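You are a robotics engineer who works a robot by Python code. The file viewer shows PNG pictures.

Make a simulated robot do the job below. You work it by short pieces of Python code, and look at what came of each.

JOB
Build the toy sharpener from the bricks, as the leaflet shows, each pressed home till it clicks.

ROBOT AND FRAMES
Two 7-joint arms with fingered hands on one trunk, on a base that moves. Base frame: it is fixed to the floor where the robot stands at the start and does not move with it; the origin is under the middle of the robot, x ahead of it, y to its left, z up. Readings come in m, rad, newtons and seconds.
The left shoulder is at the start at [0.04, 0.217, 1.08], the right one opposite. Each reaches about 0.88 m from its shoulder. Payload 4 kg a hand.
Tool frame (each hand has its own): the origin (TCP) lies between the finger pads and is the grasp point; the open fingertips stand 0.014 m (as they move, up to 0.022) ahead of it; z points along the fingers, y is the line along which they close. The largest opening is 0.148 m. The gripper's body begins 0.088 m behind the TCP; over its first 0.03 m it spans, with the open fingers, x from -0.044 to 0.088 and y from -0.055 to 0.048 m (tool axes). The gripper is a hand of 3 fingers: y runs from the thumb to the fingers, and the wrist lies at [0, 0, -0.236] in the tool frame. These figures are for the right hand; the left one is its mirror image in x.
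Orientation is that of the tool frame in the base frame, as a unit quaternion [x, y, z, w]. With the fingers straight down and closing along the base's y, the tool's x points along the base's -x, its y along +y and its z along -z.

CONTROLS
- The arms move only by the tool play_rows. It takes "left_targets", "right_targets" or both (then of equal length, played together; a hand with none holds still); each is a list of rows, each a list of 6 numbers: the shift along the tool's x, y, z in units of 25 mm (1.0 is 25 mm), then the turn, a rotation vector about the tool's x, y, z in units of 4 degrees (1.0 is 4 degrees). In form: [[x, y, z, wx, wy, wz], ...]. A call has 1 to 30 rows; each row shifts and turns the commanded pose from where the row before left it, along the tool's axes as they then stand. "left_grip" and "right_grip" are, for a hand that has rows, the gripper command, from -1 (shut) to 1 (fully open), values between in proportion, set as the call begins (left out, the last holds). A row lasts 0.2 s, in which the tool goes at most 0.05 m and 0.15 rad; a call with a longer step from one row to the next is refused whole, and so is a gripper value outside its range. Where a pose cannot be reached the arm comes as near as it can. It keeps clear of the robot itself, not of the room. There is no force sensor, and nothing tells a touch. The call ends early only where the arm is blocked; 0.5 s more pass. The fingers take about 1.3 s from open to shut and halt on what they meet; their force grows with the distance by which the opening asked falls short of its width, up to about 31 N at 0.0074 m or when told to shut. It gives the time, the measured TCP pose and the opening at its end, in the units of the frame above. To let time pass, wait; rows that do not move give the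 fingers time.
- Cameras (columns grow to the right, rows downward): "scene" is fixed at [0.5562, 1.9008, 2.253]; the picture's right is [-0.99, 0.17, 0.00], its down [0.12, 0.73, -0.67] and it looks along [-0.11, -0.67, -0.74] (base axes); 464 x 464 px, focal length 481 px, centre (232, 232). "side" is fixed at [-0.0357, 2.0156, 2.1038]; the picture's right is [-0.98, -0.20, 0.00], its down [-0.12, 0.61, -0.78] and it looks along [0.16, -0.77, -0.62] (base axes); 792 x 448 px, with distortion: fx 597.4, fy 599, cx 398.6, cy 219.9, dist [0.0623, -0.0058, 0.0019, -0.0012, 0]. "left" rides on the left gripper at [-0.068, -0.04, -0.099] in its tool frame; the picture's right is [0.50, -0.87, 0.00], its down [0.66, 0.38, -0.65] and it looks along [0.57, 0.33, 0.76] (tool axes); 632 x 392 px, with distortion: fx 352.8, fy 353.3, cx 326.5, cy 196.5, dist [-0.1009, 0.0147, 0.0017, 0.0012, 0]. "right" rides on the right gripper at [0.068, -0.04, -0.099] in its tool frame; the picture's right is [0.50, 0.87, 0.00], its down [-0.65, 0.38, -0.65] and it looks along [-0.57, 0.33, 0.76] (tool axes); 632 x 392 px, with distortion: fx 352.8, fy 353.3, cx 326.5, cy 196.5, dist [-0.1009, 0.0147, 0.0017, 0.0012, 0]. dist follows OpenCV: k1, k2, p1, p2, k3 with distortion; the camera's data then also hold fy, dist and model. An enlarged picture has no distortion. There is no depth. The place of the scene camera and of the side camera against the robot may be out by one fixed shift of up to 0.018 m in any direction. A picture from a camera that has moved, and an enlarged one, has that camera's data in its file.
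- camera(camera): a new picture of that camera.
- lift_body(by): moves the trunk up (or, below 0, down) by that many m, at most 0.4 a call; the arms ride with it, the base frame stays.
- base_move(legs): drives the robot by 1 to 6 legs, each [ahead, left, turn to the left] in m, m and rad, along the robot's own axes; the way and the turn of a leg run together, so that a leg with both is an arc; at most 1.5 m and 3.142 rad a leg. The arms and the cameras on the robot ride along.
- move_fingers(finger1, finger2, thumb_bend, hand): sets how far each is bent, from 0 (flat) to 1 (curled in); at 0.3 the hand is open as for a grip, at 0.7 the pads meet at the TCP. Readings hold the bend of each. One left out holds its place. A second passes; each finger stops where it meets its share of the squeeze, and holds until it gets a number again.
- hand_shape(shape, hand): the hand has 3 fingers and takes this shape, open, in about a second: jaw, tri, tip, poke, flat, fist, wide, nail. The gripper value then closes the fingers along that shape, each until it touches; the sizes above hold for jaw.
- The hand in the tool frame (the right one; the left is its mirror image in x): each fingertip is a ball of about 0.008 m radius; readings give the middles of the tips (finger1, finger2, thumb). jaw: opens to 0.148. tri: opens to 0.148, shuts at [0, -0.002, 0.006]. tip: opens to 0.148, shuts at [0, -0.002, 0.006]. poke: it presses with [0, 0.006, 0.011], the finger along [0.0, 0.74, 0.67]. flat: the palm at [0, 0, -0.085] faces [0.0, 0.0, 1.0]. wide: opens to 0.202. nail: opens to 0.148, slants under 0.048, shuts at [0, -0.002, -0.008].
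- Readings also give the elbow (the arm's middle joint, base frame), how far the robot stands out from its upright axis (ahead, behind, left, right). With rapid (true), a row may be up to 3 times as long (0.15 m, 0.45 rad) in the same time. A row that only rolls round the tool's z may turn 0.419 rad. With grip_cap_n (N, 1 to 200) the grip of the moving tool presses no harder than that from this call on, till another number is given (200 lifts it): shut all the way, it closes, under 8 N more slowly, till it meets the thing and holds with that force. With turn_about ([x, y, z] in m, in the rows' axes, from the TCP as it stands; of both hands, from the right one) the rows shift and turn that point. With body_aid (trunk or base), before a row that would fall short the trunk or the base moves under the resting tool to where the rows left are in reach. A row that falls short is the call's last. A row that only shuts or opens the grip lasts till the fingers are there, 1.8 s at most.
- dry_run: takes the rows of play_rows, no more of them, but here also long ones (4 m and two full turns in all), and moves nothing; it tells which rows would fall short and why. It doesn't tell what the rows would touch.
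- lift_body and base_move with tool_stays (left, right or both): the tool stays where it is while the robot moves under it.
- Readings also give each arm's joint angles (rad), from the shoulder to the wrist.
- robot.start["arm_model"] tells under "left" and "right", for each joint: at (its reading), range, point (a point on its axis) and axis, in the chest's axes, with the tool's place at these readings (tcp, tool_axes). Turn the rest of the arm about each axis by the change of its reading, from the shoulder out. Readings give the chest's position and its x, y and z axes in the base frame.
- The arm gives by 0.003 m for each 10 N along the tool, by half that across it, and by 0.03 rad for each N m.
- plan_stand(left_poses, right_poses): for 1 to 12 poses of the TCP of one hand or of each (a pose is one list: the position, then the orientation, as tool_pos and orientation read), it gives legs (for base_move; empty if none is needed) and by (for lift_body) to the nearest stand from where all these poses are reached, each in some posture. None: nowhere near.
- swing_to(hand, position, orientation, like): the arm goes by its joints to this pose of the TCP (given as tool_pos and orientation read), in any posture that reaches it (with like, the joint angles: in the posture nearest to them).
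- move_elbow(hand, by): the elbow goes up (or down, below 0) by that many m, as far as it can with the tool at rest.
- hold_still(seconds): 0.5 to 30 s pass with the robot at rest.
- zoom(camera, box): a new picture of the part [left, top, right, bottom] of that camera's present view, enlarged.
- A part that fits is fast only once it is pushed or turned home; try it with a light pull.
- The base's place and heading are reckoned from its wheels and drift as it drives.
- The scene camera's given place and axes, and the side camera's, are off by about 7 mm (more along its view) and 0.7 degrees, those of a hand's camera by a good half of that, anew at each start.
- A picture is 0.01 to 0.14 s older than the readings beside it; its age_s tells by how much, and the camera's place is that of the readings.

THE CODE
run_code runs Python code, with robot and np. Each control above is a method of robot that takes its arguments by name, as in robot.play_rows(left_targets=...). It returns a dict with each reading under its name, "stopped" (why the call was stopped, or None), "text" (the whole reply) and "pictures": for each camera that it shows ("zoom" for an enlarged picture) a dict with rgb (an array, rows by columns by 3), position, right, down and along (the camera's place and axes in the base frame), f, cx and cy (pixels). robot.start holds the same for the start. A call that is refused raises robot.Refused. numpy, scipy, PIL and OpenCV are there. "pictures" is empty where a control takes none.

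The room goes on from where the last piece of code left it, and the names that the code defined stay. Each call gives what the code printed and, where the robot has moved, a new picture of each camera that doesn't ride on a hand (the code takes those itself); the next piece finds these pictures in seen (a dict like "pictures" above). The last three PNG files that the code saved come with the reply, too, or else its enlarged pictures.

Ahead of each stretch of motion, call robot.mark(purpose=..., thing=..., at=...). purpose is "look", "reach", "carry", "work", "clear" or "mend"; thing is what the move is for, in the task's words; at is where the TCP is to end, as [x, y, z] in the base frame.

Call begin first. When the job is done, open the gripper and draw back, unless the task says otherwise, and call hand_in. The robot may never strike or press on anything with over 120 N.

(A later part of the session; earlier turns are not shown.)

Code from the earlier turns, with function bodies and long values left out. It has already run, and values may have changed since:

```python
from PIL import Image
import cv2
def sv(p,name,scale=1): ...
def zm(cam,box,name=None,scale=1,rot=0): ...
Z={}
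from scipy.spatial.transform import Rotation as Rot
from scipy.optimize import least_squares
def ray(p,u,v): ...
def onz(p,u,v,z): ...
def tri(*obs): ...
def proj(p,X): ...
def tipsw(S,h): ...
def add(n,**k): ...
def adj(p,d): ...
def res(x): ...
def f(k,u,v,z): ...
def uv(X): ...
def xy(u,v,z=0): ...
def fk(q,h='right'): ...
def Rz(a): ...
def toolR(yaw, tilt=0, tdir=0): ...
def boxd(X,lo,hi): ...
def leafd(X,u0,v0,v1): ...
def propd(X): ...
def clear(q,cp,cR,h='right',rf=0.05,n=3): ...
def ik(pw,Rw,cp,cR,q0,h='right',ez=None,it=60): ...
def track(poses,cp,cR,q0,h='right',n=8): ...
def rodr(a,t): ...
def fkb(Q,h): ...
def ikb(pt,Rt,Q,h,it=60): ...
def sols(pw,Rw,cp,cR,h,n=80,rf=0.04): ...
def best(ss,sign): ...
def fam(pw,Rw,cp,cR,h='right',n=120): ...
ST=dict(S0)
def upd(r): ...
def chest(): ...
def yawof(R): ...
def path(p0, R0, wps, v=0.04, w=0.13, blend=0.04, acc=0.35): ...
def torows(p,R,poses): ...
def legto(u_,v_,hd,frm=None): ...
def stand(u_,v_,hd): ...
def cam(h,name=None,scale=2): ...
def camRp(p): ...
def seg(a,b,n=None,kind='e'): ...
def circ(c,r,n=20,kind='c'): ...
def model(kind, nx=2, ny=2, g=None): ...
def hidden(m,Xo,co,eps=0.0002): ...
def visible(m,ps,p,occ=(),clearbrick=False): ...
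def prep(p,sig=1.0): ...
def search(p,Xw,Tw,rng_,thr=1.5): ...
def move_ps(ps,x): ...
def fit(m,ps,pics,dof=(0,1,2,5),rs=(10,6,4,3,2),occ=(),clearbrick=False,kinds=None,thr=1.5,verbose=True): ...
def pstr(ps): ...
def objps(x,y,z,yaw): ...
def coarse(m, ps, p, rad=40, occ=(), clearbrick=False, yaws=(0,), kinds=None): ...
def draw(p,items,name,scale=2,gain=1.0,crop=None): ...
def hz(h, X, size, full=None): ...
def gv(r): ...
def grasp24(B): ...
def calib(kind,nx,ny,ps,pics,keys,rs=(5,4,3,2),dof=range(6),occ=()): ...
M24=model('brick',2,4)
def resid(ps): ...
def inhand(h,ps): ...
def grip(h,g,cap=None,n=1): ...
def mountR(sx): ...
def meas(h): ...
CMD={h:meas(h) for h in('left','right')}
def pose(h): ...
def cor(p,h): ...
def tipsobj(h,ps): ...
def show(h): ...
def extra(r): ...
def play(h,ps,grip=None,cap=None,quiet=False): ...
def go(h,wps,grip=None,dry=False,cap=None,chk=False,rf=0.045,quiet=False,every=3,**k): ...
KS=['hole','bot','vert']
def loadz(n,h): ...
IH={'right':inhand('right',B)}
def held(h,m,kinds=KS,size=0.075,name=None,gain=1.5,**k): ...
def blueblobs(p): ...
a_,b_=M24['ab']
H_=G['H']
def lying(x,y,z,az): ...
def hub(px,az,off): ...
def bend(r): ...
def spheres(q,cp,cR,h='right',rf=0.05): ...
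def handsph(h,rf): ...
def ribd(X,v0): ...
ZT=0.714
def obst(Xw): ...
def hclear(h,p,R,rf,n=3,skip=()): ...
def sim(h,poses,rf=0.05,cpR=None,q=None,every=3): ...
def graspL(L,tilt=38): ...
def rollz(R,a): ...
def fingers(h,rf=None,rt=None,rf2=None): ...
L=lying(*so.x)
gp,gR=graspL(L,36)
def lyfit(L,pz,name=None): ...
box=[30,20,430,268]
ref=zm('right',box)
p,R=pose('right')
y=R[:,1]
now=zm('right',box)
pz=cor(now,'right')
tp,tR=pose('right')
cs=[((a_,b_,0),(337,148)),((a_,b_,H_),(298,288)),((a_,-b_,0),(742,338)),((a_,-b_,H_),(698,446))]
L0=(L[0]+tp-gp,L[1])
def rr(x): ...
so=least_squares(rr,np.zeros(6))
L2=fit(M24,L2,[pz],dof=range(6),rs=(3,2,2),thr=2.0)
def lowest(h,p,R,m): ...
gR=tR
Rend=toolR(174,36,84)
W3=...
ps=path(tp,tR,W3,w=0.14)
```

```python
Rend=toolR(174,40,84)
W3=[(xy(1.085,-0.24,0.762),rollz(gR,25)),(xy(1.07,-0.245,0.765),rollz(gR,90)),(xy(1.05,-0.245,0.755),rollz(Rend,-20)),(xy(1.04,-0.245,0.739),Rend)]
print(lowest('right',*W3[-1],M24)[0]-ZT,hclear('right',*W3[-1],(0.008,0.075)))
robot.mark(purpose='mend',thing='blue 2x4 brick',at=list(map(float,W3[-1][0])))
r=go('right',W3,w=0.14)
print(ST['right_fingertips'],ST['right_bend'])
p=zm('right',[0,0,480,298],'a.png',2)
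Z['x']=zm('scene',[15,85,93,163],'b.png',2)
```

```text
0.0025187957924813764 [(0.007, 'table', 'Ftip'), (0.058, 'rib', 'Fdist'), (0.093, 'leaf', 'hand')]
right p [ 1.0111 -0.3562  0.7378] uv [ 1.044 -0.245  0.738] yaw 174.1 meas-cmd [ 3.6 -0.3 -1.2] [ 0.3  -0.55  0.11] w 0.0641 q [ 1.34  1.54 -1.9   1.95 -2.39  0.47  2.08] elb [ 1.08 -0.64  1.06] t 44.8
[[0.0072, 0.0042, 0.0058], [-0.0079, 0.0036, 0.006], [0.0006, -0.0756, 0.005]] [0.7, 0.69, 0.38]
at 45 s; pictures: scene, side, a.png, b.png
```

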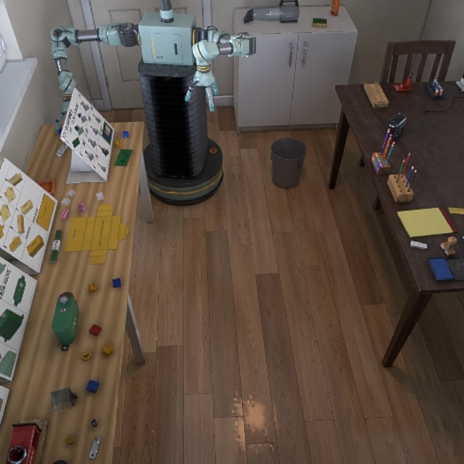

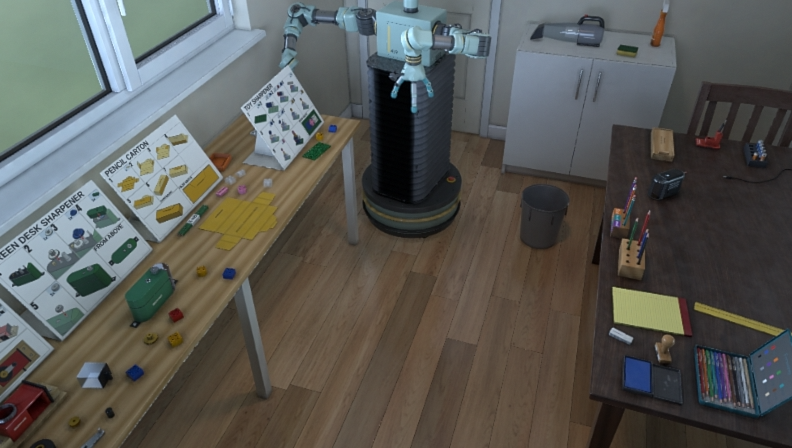

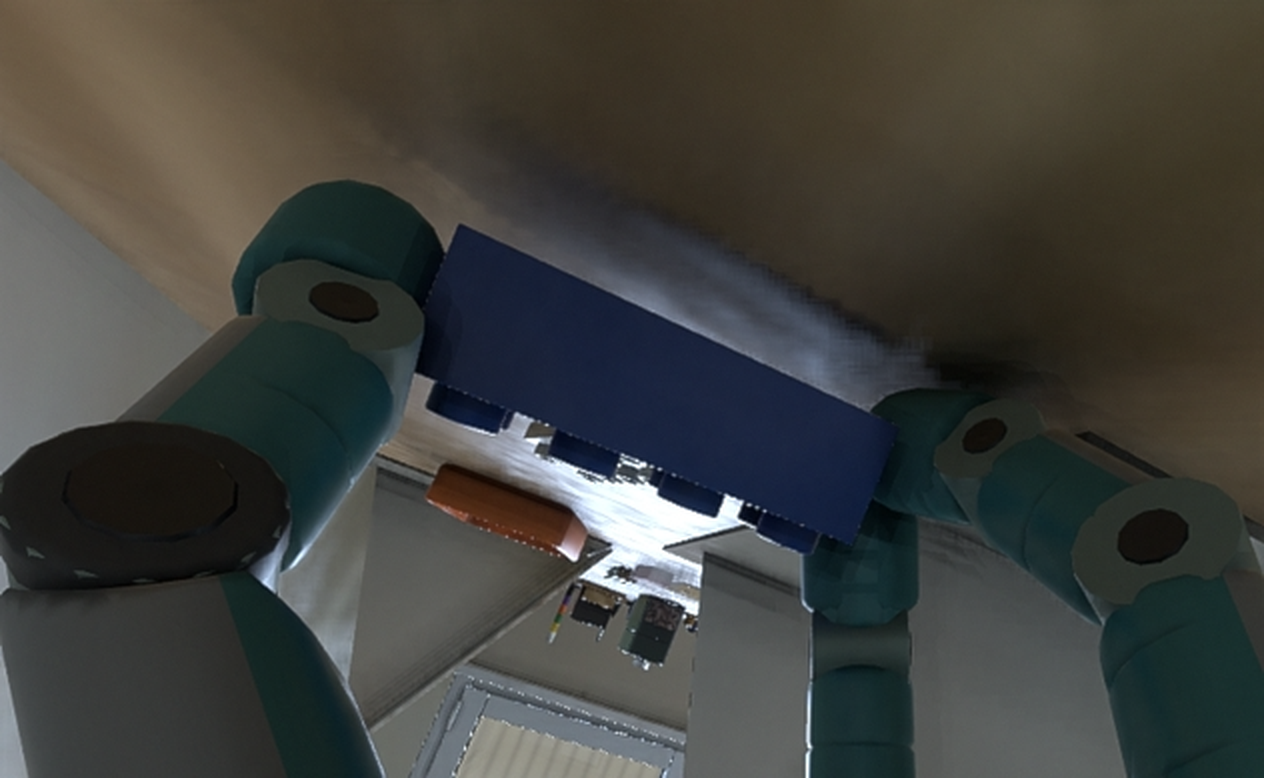

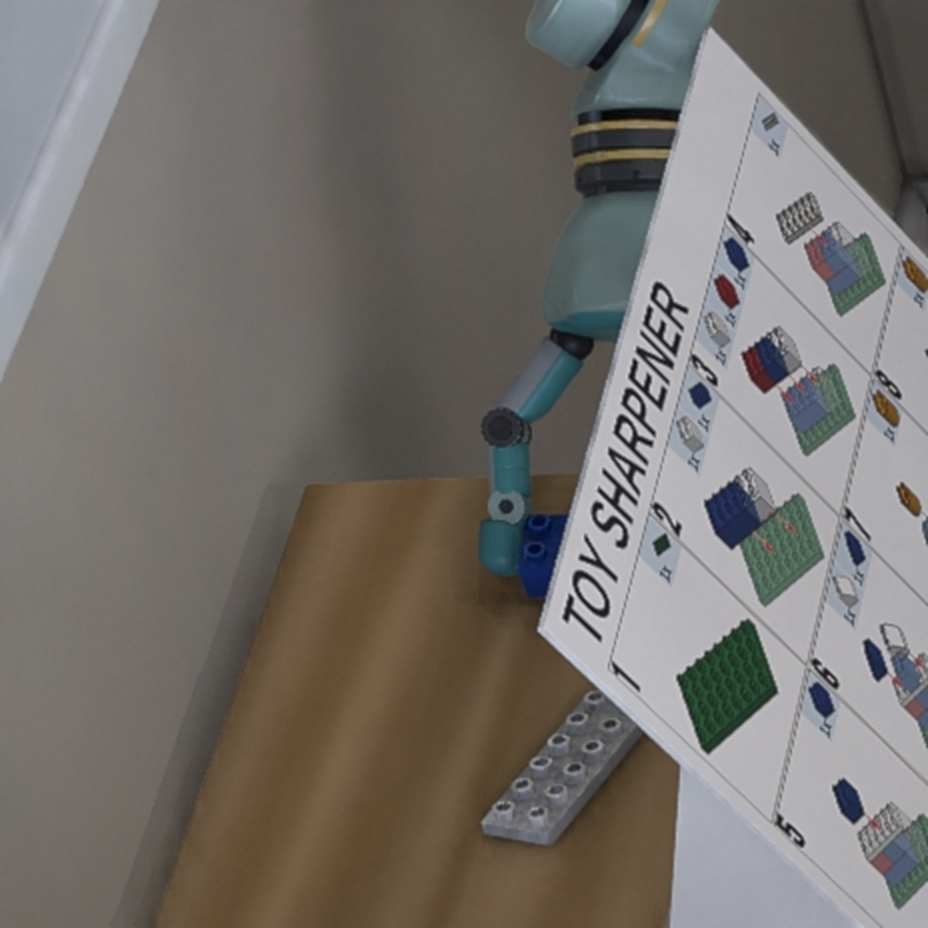

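```python
fingers('right',None,0.086)
p=zm('right',[0,0,480,298],'a.png',2)
Z['x']=zm('scene',[15,85,93,163],'b.png',2)
```

```text
t 45.6 w 0.0676 [0.7, 0.7, 0.33] [[7.6, 2.6, 5.6], [-7.7, 2.6, 6.6], [0.5, -78.9, 6.7]] []
at 46 s; pictures: scene, side, a.png, b.png
```

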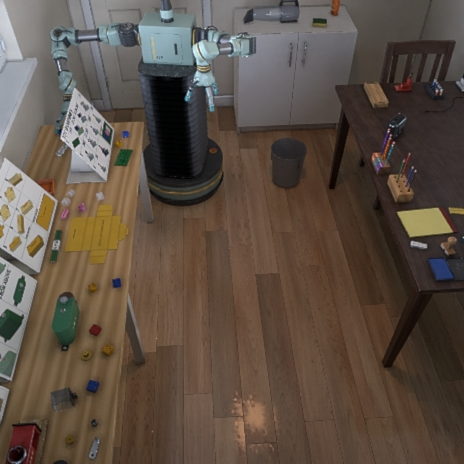

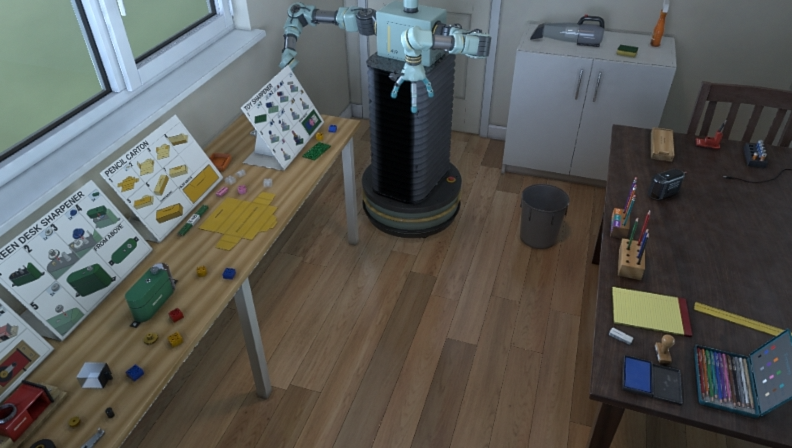

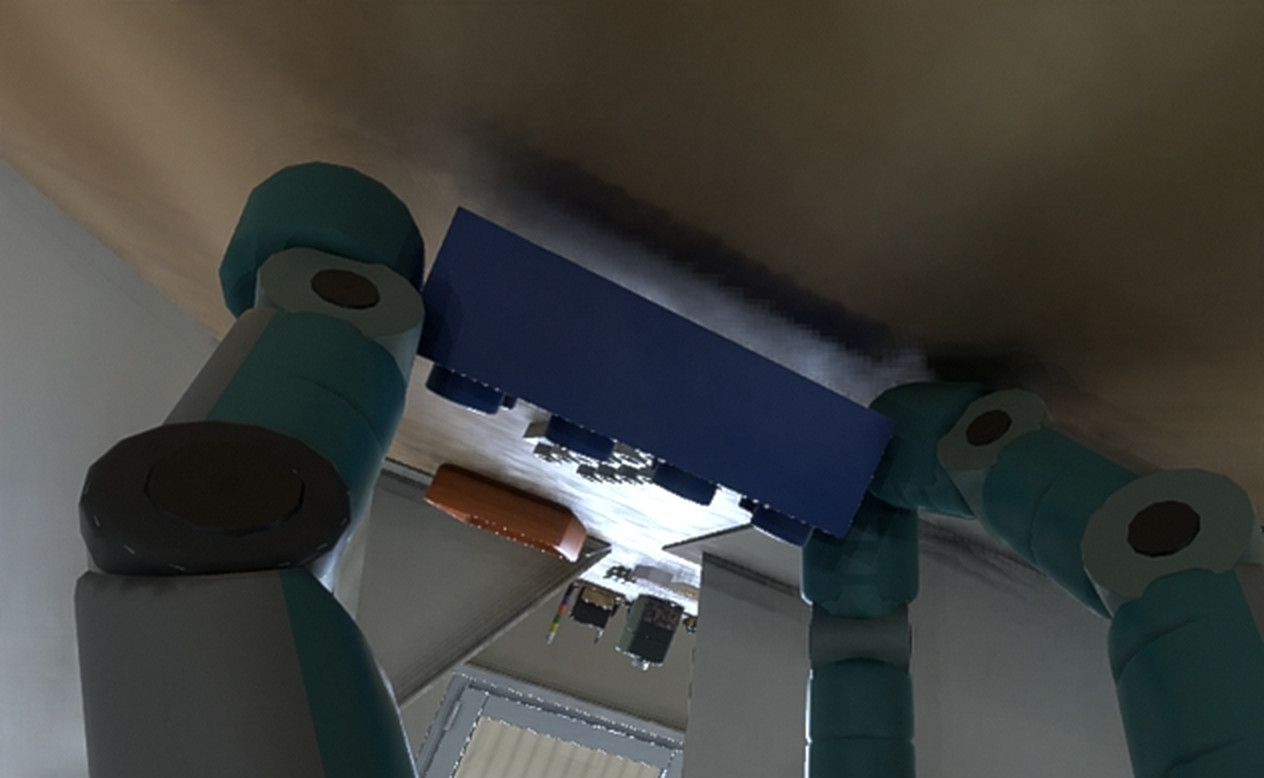

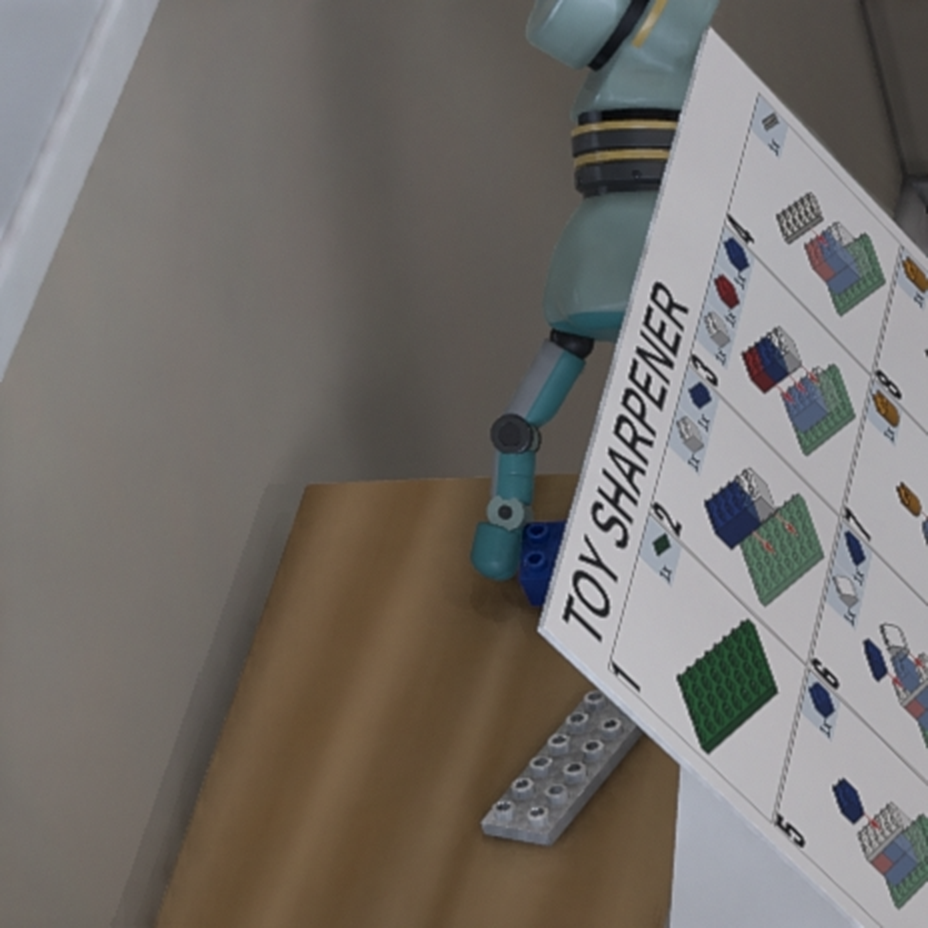

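```python
r=upd(robot.move_fingers(hand='right',finger1=0.66,finger2=0.66,thumb_bend=0.17));print(ST['clock'],ST['right_bend'],ST['right_fingertips'])
p=zm('right',[0,0,480,298],'a.png',2)
```

```text
46.9 [0.66, 0.66, 0.21] [[0.0131, 0.008, 0.005], [-0.013, 0.007, 0.0055], [-0.0001, -0.1021, -0.0039]]
at 47 s; pictures: scene, side, a.png
```

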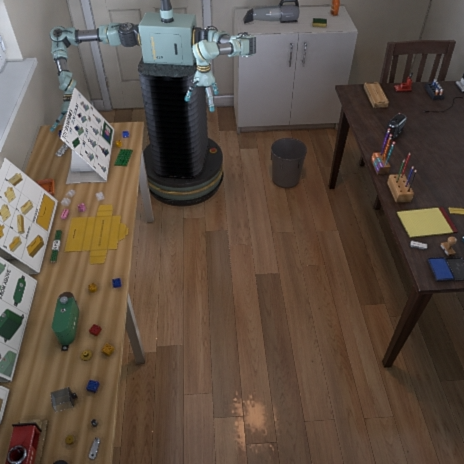

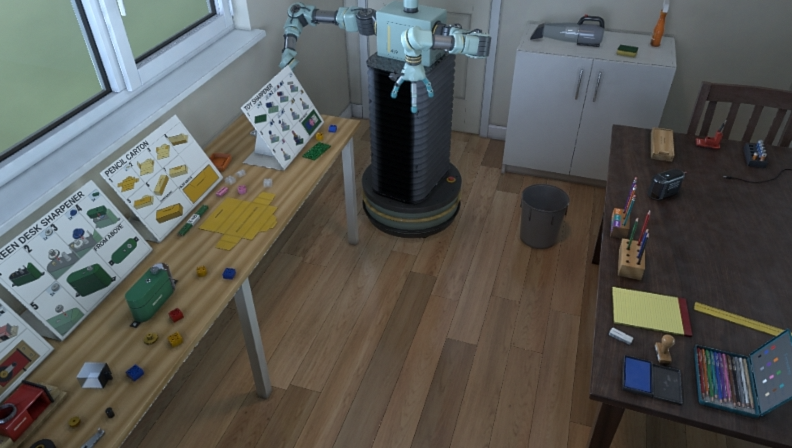

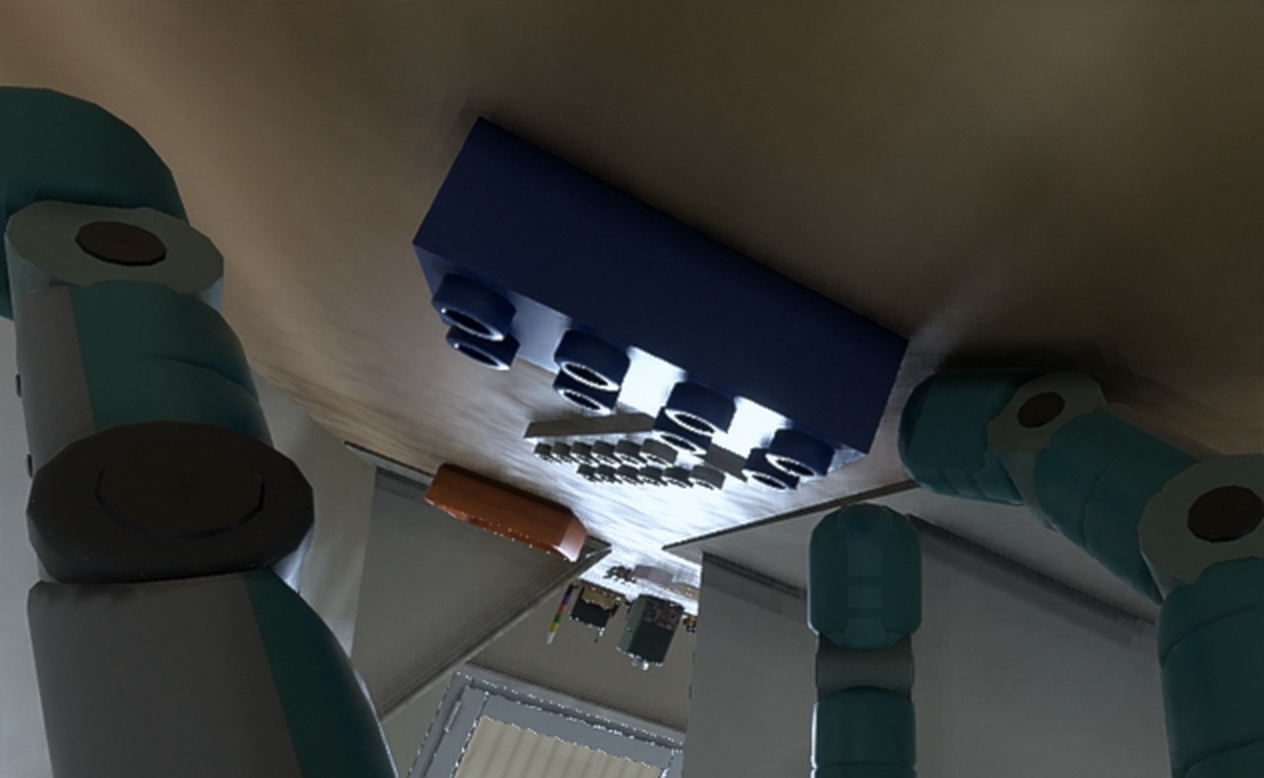

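```python
pz=cor(p,'right')
cs=[((a_,b_,0),(479,117)),((a_,-b_,0),(909,340)),((a_,b_,H_),(413,243)),((a_,-b_,H_),(868,455))]
def rr(x):
    t,R=objps(*x);return np.concatenate([proj(pz,t+R@np.array(c))[0]*2-u for c,u in cs])
so=least_squares(rr,[*xy(1.075,-0.245,0.714),-6]);print(so.x,so.fun.round(1));B=objps(*so.x);print(uv(B[0]))
def jawpose(ps,yaw,rf,hz_=0.0135,half=0.01577,dx=0):
    # TCP for a jaw grip: two fingers at radius rf on the +y face, thumb on the other
    R=toolR(yaw);return ps[0]+R[:,1]*(half+0.008-rf/2)+R[:,0]*dx+[0,0,hz_+0.006],R
yw=(so.x[3]-90)%360;gp,gR=jawpose(B,yw,0.026);print(yw,uv(gp))
p0,R0=pose('right')
W=[(p0-R0[:,2]*0.012+[0,0,0.025],R0),(gp+[0,0,0.05],gR)]
go('right',W+[(gp,gR)],dry=True,chk=True,rf=(0.015,0.10),every=3)
```

```text
[ 1.0444 -0.354   0.7145 -5.697 ] [-0.1 -1.  -0.6  0.4  0.1  1.3  0.6 -0.8]
[ 1.0765 -0.2391  0.7145]
264.3030474929608 [ 1.0766 -0.2499  0.734 ]
0 [ 1.04  -0.247  0.75 ] [ 1.36  1.55 -1.88  1.96 -2.33  0.52  2.01] 0.0 [ 1.08 -0.64  1.06] [(0.014, 'table', 'Ftip'), (0.056, 'rib', 'Fdist'), (0.089, 'leaf', 'hand')]
3 [ 1.046 -0.252  0.775] [ 1.43  1.57 -1.81  1.91 -1.93  0.7   1.33] 0.0 [ 1.08 -0.65  1.07] [(0.039, 'table', 'Ftip'), (0.063, 'sill', 'cap'), (0.065, 'rib', 'Fdist')]
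6 [ 1.054 -0.252  0.777] [ 1.48  1.5  -1.78  1.78 -1.77  0.96  0.73] 0.0 [ 1.08 -0.62  1.07] [(0.039, 'sill', 'cap'), (0.042, 'table', 'Ftip'), (0.07, 'rib', 'Fdist')]
9 [ 1.061 -0.251  0.78 ] [ 1.54  1.41 -1.78  1.66 -1.79  1.23  0.28] 0.0 [ 1.08 -0.59  1.07] [(0.031, 'sill', 'cap'), (0.046, 'table', 'Ftip'), (0.069, 'wall', 'cam')]
12 [ 1.069 -0.25   0.782] [ 1.6   1.31 -1.83  1.57 -1.89  1.45 -0.09] 0.0 [ 1.08 -0.55  1.08] [(0.035, 'sill', 'cap'), (0.051, 'table', 'Ftip'), (0.068, 'wall', 'cam')]
15 [ 1.076 -0.25   0.768] [ 1.62  1.23 -1.9   1.52 -1.98  1.53 -0.35] 0.0 [ 1.07 -0.52  1.08] [(0.039, 'table', 'Ftip'), (0.049, 'sill', 'cap'), (0.054, 'leaf', 'fore')]
17 [ 1.077 -0.25   0.734] [ 1.54  1.2  -1.9   1.48 -1.96  1.44 -0.33] 0.0 [ 1.07 -0.51  1.07] [(0.005, 'table', 'Ftip'), (0.051, 'leaf', 'fore'), (0.051, 'sill', 'cap')]
worst (0.031, 'sill', 'cap', 9)
18 rows; every row is in reach
at 47 s; pictures: scene, side
```

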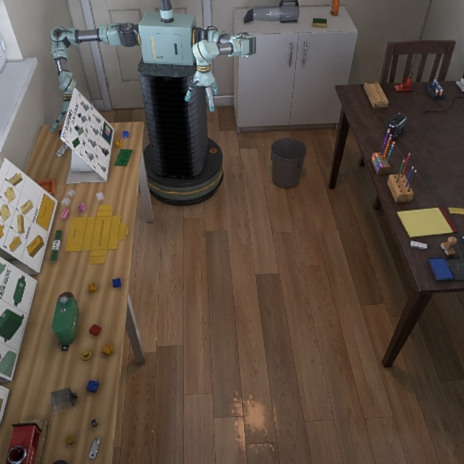

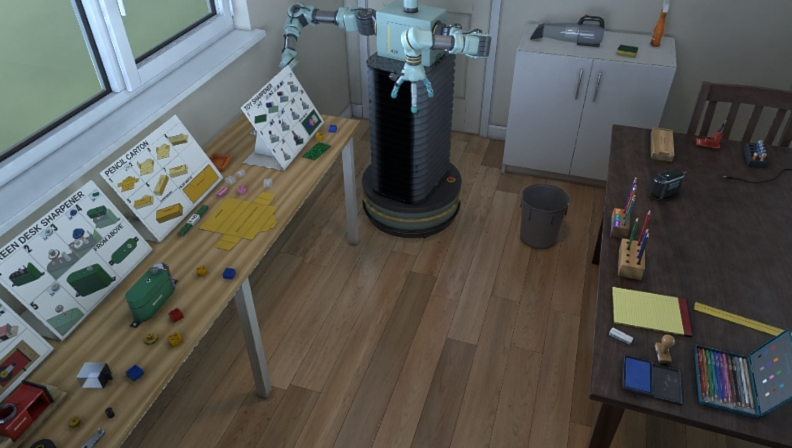

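```python
robot.mark(purpose='mend',thing='blue 2x4 brick',at=list(map(float,gp)))
r=go('right',W,blend=0.02)
def locate(h,m,ps,size=0.075,rad=40,name=None,kinds=KS,gain=1.5,dof=(0,1,2,5),yaws=(-2,0,2),rs=(8,6,4,3,2),**k):
    pz=hz(h,ps[0]+[0,0,m['H']*0.6],size);ck={a:k[a] for a in('occ','clearbrick') if a in k}
    if rad: ps=coarse(m,ps,pz,rad,yaws=yaws,**ck)
    ps=fit(m,ps,[pz],dof=dof,rs=rs,kinds=kinds,**k);locate.pz=pz
    if name:draw(pz,[(m,ps)],name,gain=gain,scale=1.5)
    return ps
B=locate('right',M24,B,name='a.png');b6=fit(M24,B,[locate.pz],dof=range(6),rs=(3,2),kinds=KS)
```

```text
right p [ 1.0435 -0.3651  0.782 ] uv [ 1.077 -0.25   0.782] yaw -95.7 meas-cmd [ 0.2 -0.4 -2. ] [ 0.44 -0.37 -0.03] w 0.0972 q [ 1.63  1.25 -1.85  1.55 -2.03  1.59 -0.38] elb [ 1.07 -0.53  1.08] t 50.6
fit n=240 med=0.37 in=0.93 p=[1045.9  -357.56  713.75] yaw=-4.58 tilt=(0.00,0.00)
fit n=240 med=0.12 in=1.00 p=[1045.88 -357.61  714.04] yaw=-4.60 tilt=(0.52,0.49)
at 51 s; pictures: scene, side, a.png
```

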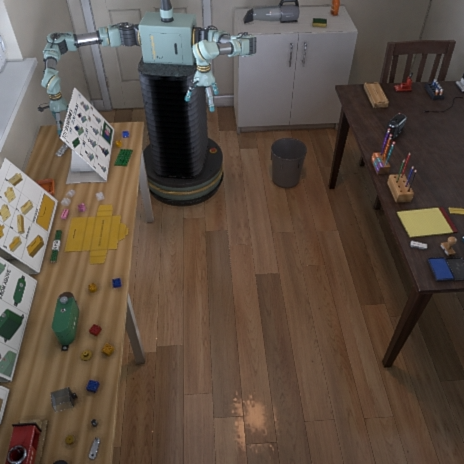

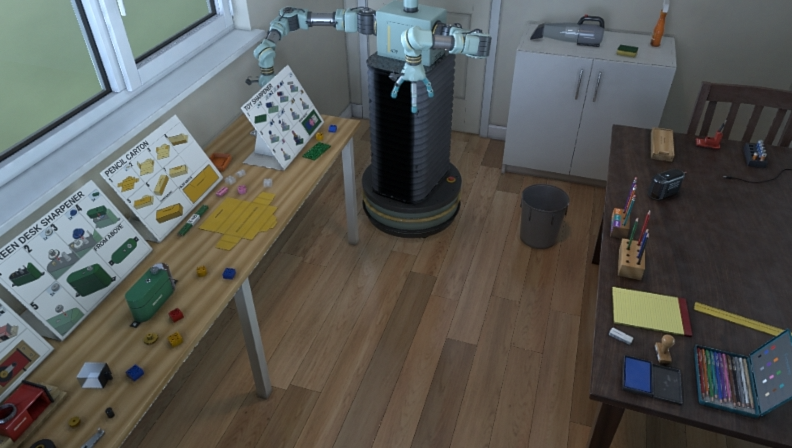

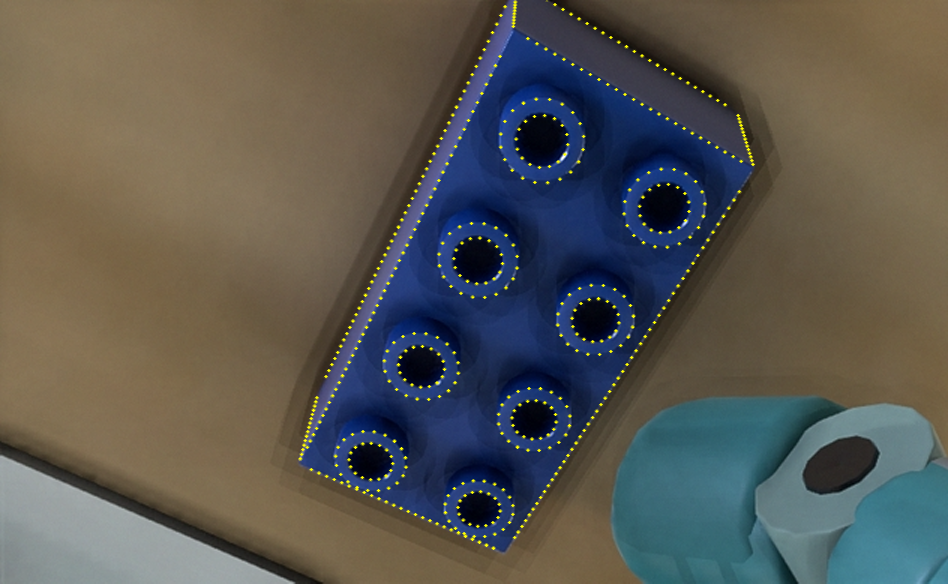

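```python
def sync(h,ps):
    # bookkeeping only: turn my record of the commanded pose so that the level object ps is level in it
    z=ps[1][:,2];Rc=Rot.from_rotvec(np.cross(z,[0,0,1])).as_matrix();p,R=CMD[h];CMD[h]=(p,Rc@R)
    return p+Rc@(ps[0]-p),Rc@ps[1]
B=sync('right',b6);print(pstr(B))
gp,gR=jawpose(B,(yawof(B[1])-90)%360,0.026)
r=go('right',[(gp,gR)],grip=gv(0.040),v=0.012)
B=locate('right',M24,B,rad=20,dof=range(6));tt=tipsobj('right',B);print(tt.tolist())
```

```text
p=[1046.51 -357.01  714.13] yaw=-4.60 tilt=(0.00,0.00)
right p [ 1.0468 -0.367   0.7315] uv [ 1.08  -0.252  0.732] yaw -94.7 meas-cmd [ 1.2  0.7 -2.1] [-0.23 -0.11 -0.1 ] w 0.0632 q [ 1.5   1.22 -1.85  1.49 -1.99  1.46 -0.37] elb [ 1.07 -0.52  1.06] t 52.5
fit n=251 med=0.12 in=0.98 p=[1045.74 -356.76  715.91] yaw=-4.46 tilt=(0.24,-0.35)
[[30.1, 35.2, 12.1], [30.8, -32.8, 12.4], [-29.8, 0.8, 11.9]]
at 52 s; pictures: scene, side, 148_zoom.png
```

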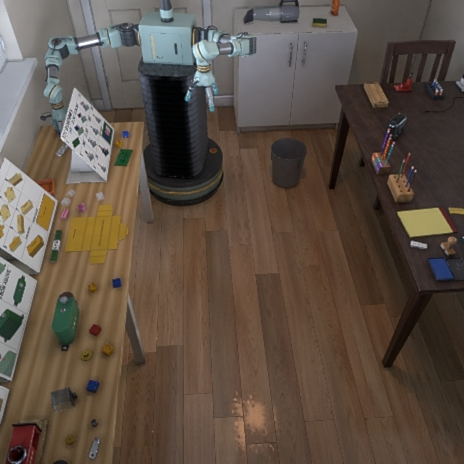

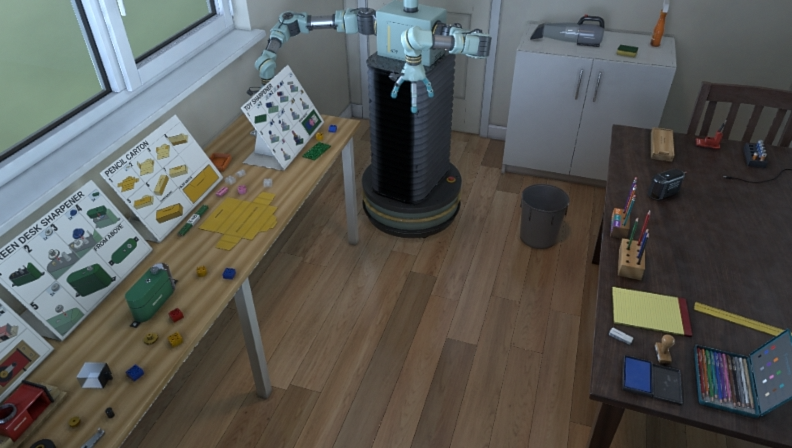

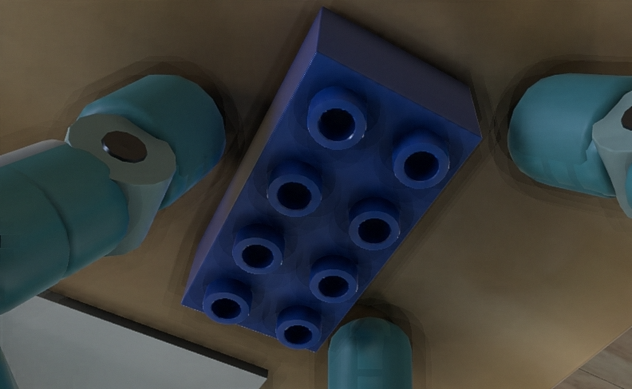

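```python
p,R=pose('right');play('right',[(p+[0,0,0.0015],R)])
B=locate('right',M24,B,rad=0,dof=range(6));print(tipsobj('right',B).tolist())
fingers('right',0.025,0.027)
B=locate('right',M24,B,rad=20,dof=range(6),name='a.png');print(tipsobj('right',B).tolist());IH['right']=inhand('right',B)
```

```text
right p [ 1.0471 -0.3672  0.7329] uv [ 1.081 -0.252  0.733] yaw -94.7 meas-cmd [ 1.5  0.5 -2.2] [-0.23 -0.11 -0.1 ] w 0.063 q [ 1.5   1.22 -1.85  1.49 -1.99  1.46 -0.37] elb [ 1.07 -0.52  1.06] t 53.0
fit n=248 med=0.13 in=1.00 p=[1045.88 -356.9   715.26] yaw=-4.49 tilt=(0.30,-0.30)
[[30.4, 34.0, 14.0], [30.7, -33.0, 14.5], [-29.9, 0.6, 14.1]]
t 54.3 w 0.0316 [0.61, 0.61, 0.59] [[21.4, 13.1, 6.5], [-20.0, 12.7, 5.4], [-0.2, -29.0, 6.1]] []
fit n=215 med=0.13 in=1.00 p=[1045.37 -360.79  715.46] yaw=-4.63 tilt=(0.14,-1.75)
[[19.6, 22.2, 13.9], [19.2, -19.2, 14.8], [-22.5, 0.6, 12.9]]
at 54 s; pictures: scene, side, a.png
```

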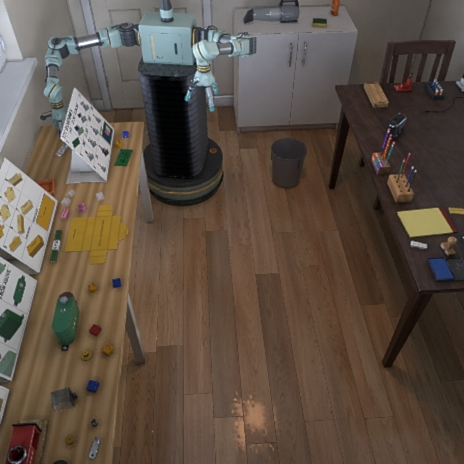

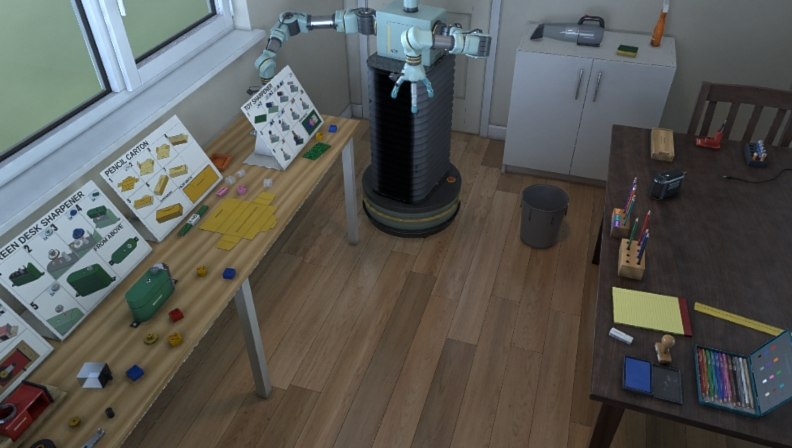

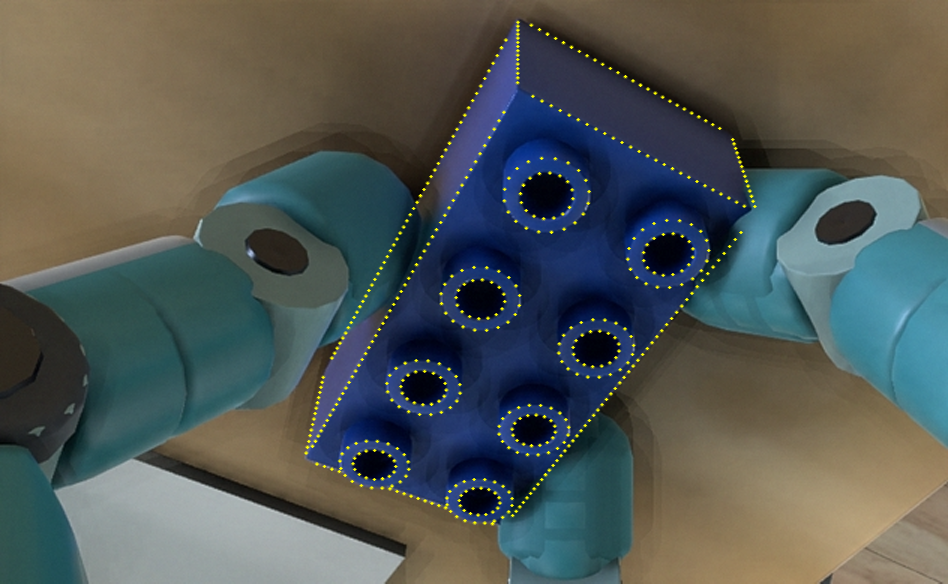

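```python
p,R=pose('right');play('right',[(p+[0,0,0.003],R),(p+[0,0,0.007],R),(p+[0,0,0.008],R)])
B=held('right',M24);print(ST['right_fingertips'],ST['right_bend'])
tp,tR=pose('right');pz=hz('right',tp+tR@[0.005,0.002,0.004],0.05);im=draw(pz,[(M24,B)],None,gain=1.6)
for X in tp+np.array(ST['right_fingertips'])@tR.T:
    u=proj(pz,X)[0]*2;cv2.circle(im,(int(u[0]),int(u[1])),int(2*pz['f']*0.008/np.linalg.norm(X-pz['position'])),(255,0,0),1)
Image.fromarray(im).save('a.png')
```

```text
right p [ 1.0464 -0.3668  0.7408] uv [ 1.08  -0.252  0.741] yaw -94.7 meas-cmd [ 0.8  0.9 -2.3] [-0.23 -0.11 -0.1 ] w 0.0316 q [ 1.52  1.23 -1.84  1.5  -2.    1.48 -0.37] elb [ 1.07 -0.52  1.07] t 55.4
fit n=213 med=0.09 in=1.00 p=[1045.47 -361.26  723.7 ] yaw=-4.44 tilt=(0.24,-1.10)
in hand p=[-0.7  -6.46 19.43] yaw=-0.16 tilt=(0.32,1.08) [[19.4, 22.0, 13.4], [19.4, -20.5, 13.5], [-22.1, 0.8, 13.0]]
[[0.0214, 0.0131, 0.0065], [-0.0211, 0.0133, 0.0062], [0.0001, -0.0283, 0.006]] [0.61, 0.61, 0.59]
at 55 s; pictures: scene, side, a.png
```

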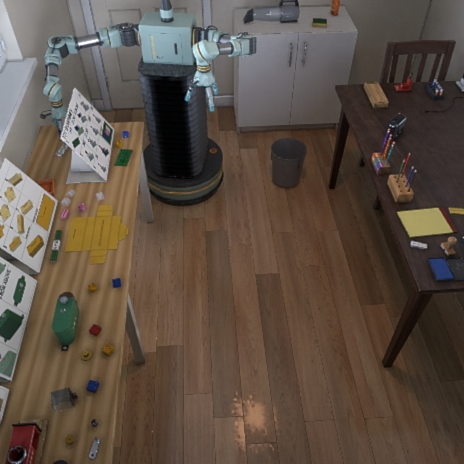

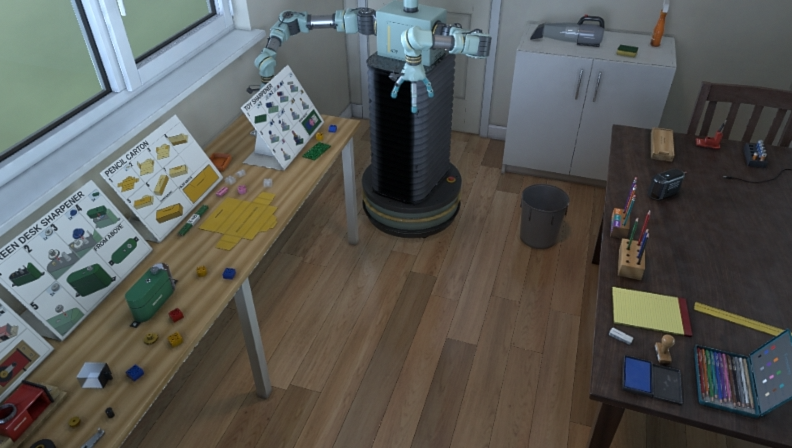

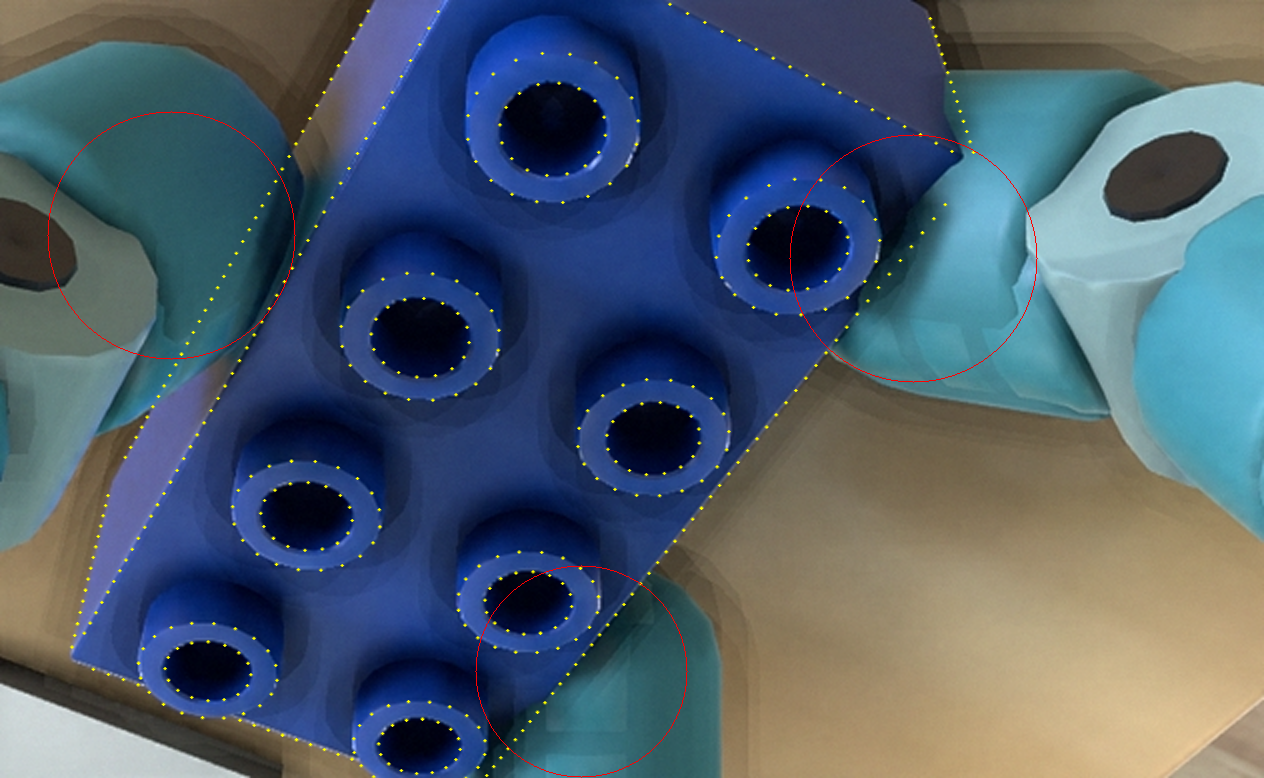

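```python
fingers('right',None,0.020)
B=held('right',M24)
p,R=pose('right');play('right',[(p+[0,0,0.002*i],R) for i in range(1,7)])
B=held('right',M24,name='a.png');print(ST['right_fingertips'],ST['right_bend'])
```

```text
t 56.4 w 0.035 [0.58, 0.57, 0.63] [[27.0, 14.3, 5.6], [-27.6, 13.3, 6.6], [-0.2, -28.7, 10.3]] []
fit n=160 med=0.34 in=0.87 p=[1046.84 -362.04  723.37] yaw=-4.80 tilt=(-1.87,1.15)
in hand p=[ 0.73 -5.79 19.76] yaw=0.20 tilt=(-1.96,-1.00) [[20.2, 26.8, 12.9], [19.4, -27.8, 13.8], [-22.7, -0.7, 9.9]]
right p [ 1.0477 -0.3673  0.7534] uv [ 1.081 -0.252  0.753] yaw -94.7 meas-cmd [ 2.1  0.4 -1.7] [-0.23 -0.11 -0.1 ] w 0.035 q [ 1.55  1.24 -1.84  1.51 -2.01  1.52 -0.39] elb [ 1.07 -0.52  1.07] t 58.2
fit n=209 med=0.12 in=1.00 p=[1045.34 -362.32  732.22] yaw=-5.15 tilt=(0.18,1.75)
in hand p=[-0.74 -5.38 22.91] yaw=0.55 tilt=(0.04,-1.76) [[19.9, 27.9, 16.7], [20.1, -28.1, 16.0], [-22.9, 0.3, 13.3]]
[[0.027, 0.0143, 0.0056], [-0.029, 0.0139, 0.0063], [-0.0002, -0.0287, 0.0103]] [0.58, 0.57, 0.63]
at 58 s; pictures: scene, side, a.png
```

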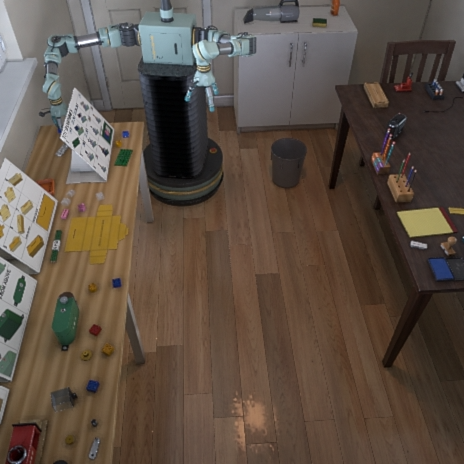

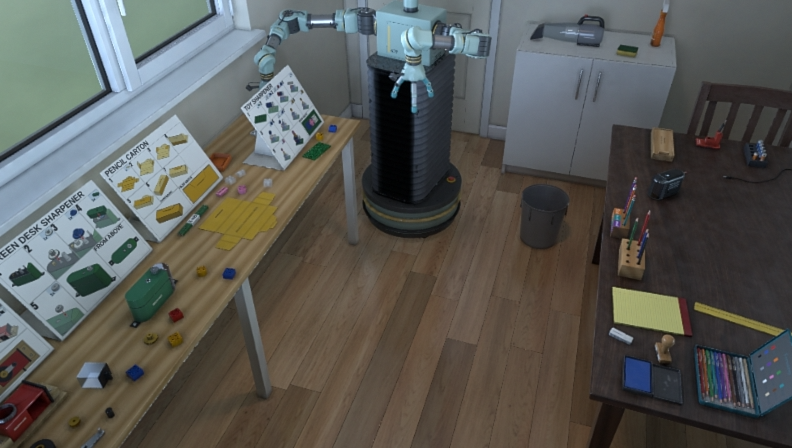

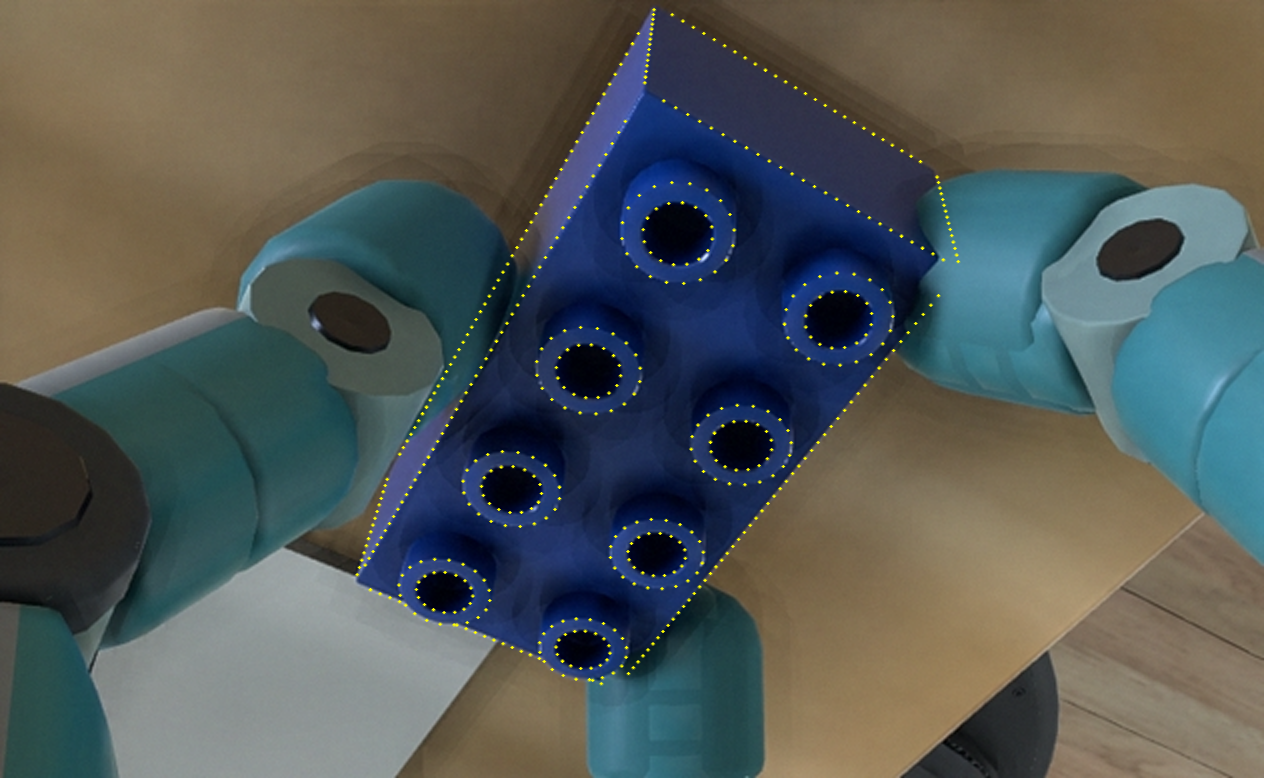

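```python
p,R=pose('right');play('right',[(p-[0,0,d],R) for d in(0.005,0.011,0.014)])
fingers('right',0.024,0.027)
tp,tR=pose('right');B=locate('right',M24,(tp+tR@IH['right'][0],tR@IH['right'][1]),rad=25,dof=range(6),name='a.png');IH['right']=inhand('right',B);print(pstr(IH['right']),tipsobj('right',B).tolist())
```

```text
right p [ 1.0471 -0.3649  0.7393] uv [ 1.08  -0.25   0.739] yaw -94.7 meas-cmd [ 1.5  2.8 -1.8] [-0.23 -0.11 -0.1 ] w 0.035 q [ 1.52  1.23 -1.84  1.5  -2.    1.48 -0.38] elb [ 1.07 -0.52  1.06] t 59.2
t 60.5 w 0.0336 [0.6, 0.6, 0.59] [[20.9, 14.1, 7.6], [-21.1, 14.4, 6.9], [-0.1, -29.8, 6.0]] []
fit n=142 med=0.72 in=0.69 p=[1045.46 -358.69  717.35] yaw=-3.29 tilt=(-0.10,-0.26)
p=[-0.92 -9.01 23.78] yaw=-1.31 tilt=(-0.08,0.26) [[23.5, 21.3, 16.3], [22.9, -20.7, 17.0], [-20.8, 1.3, 17.7]]
at 61 s; pictures: scene, side, a.png
```

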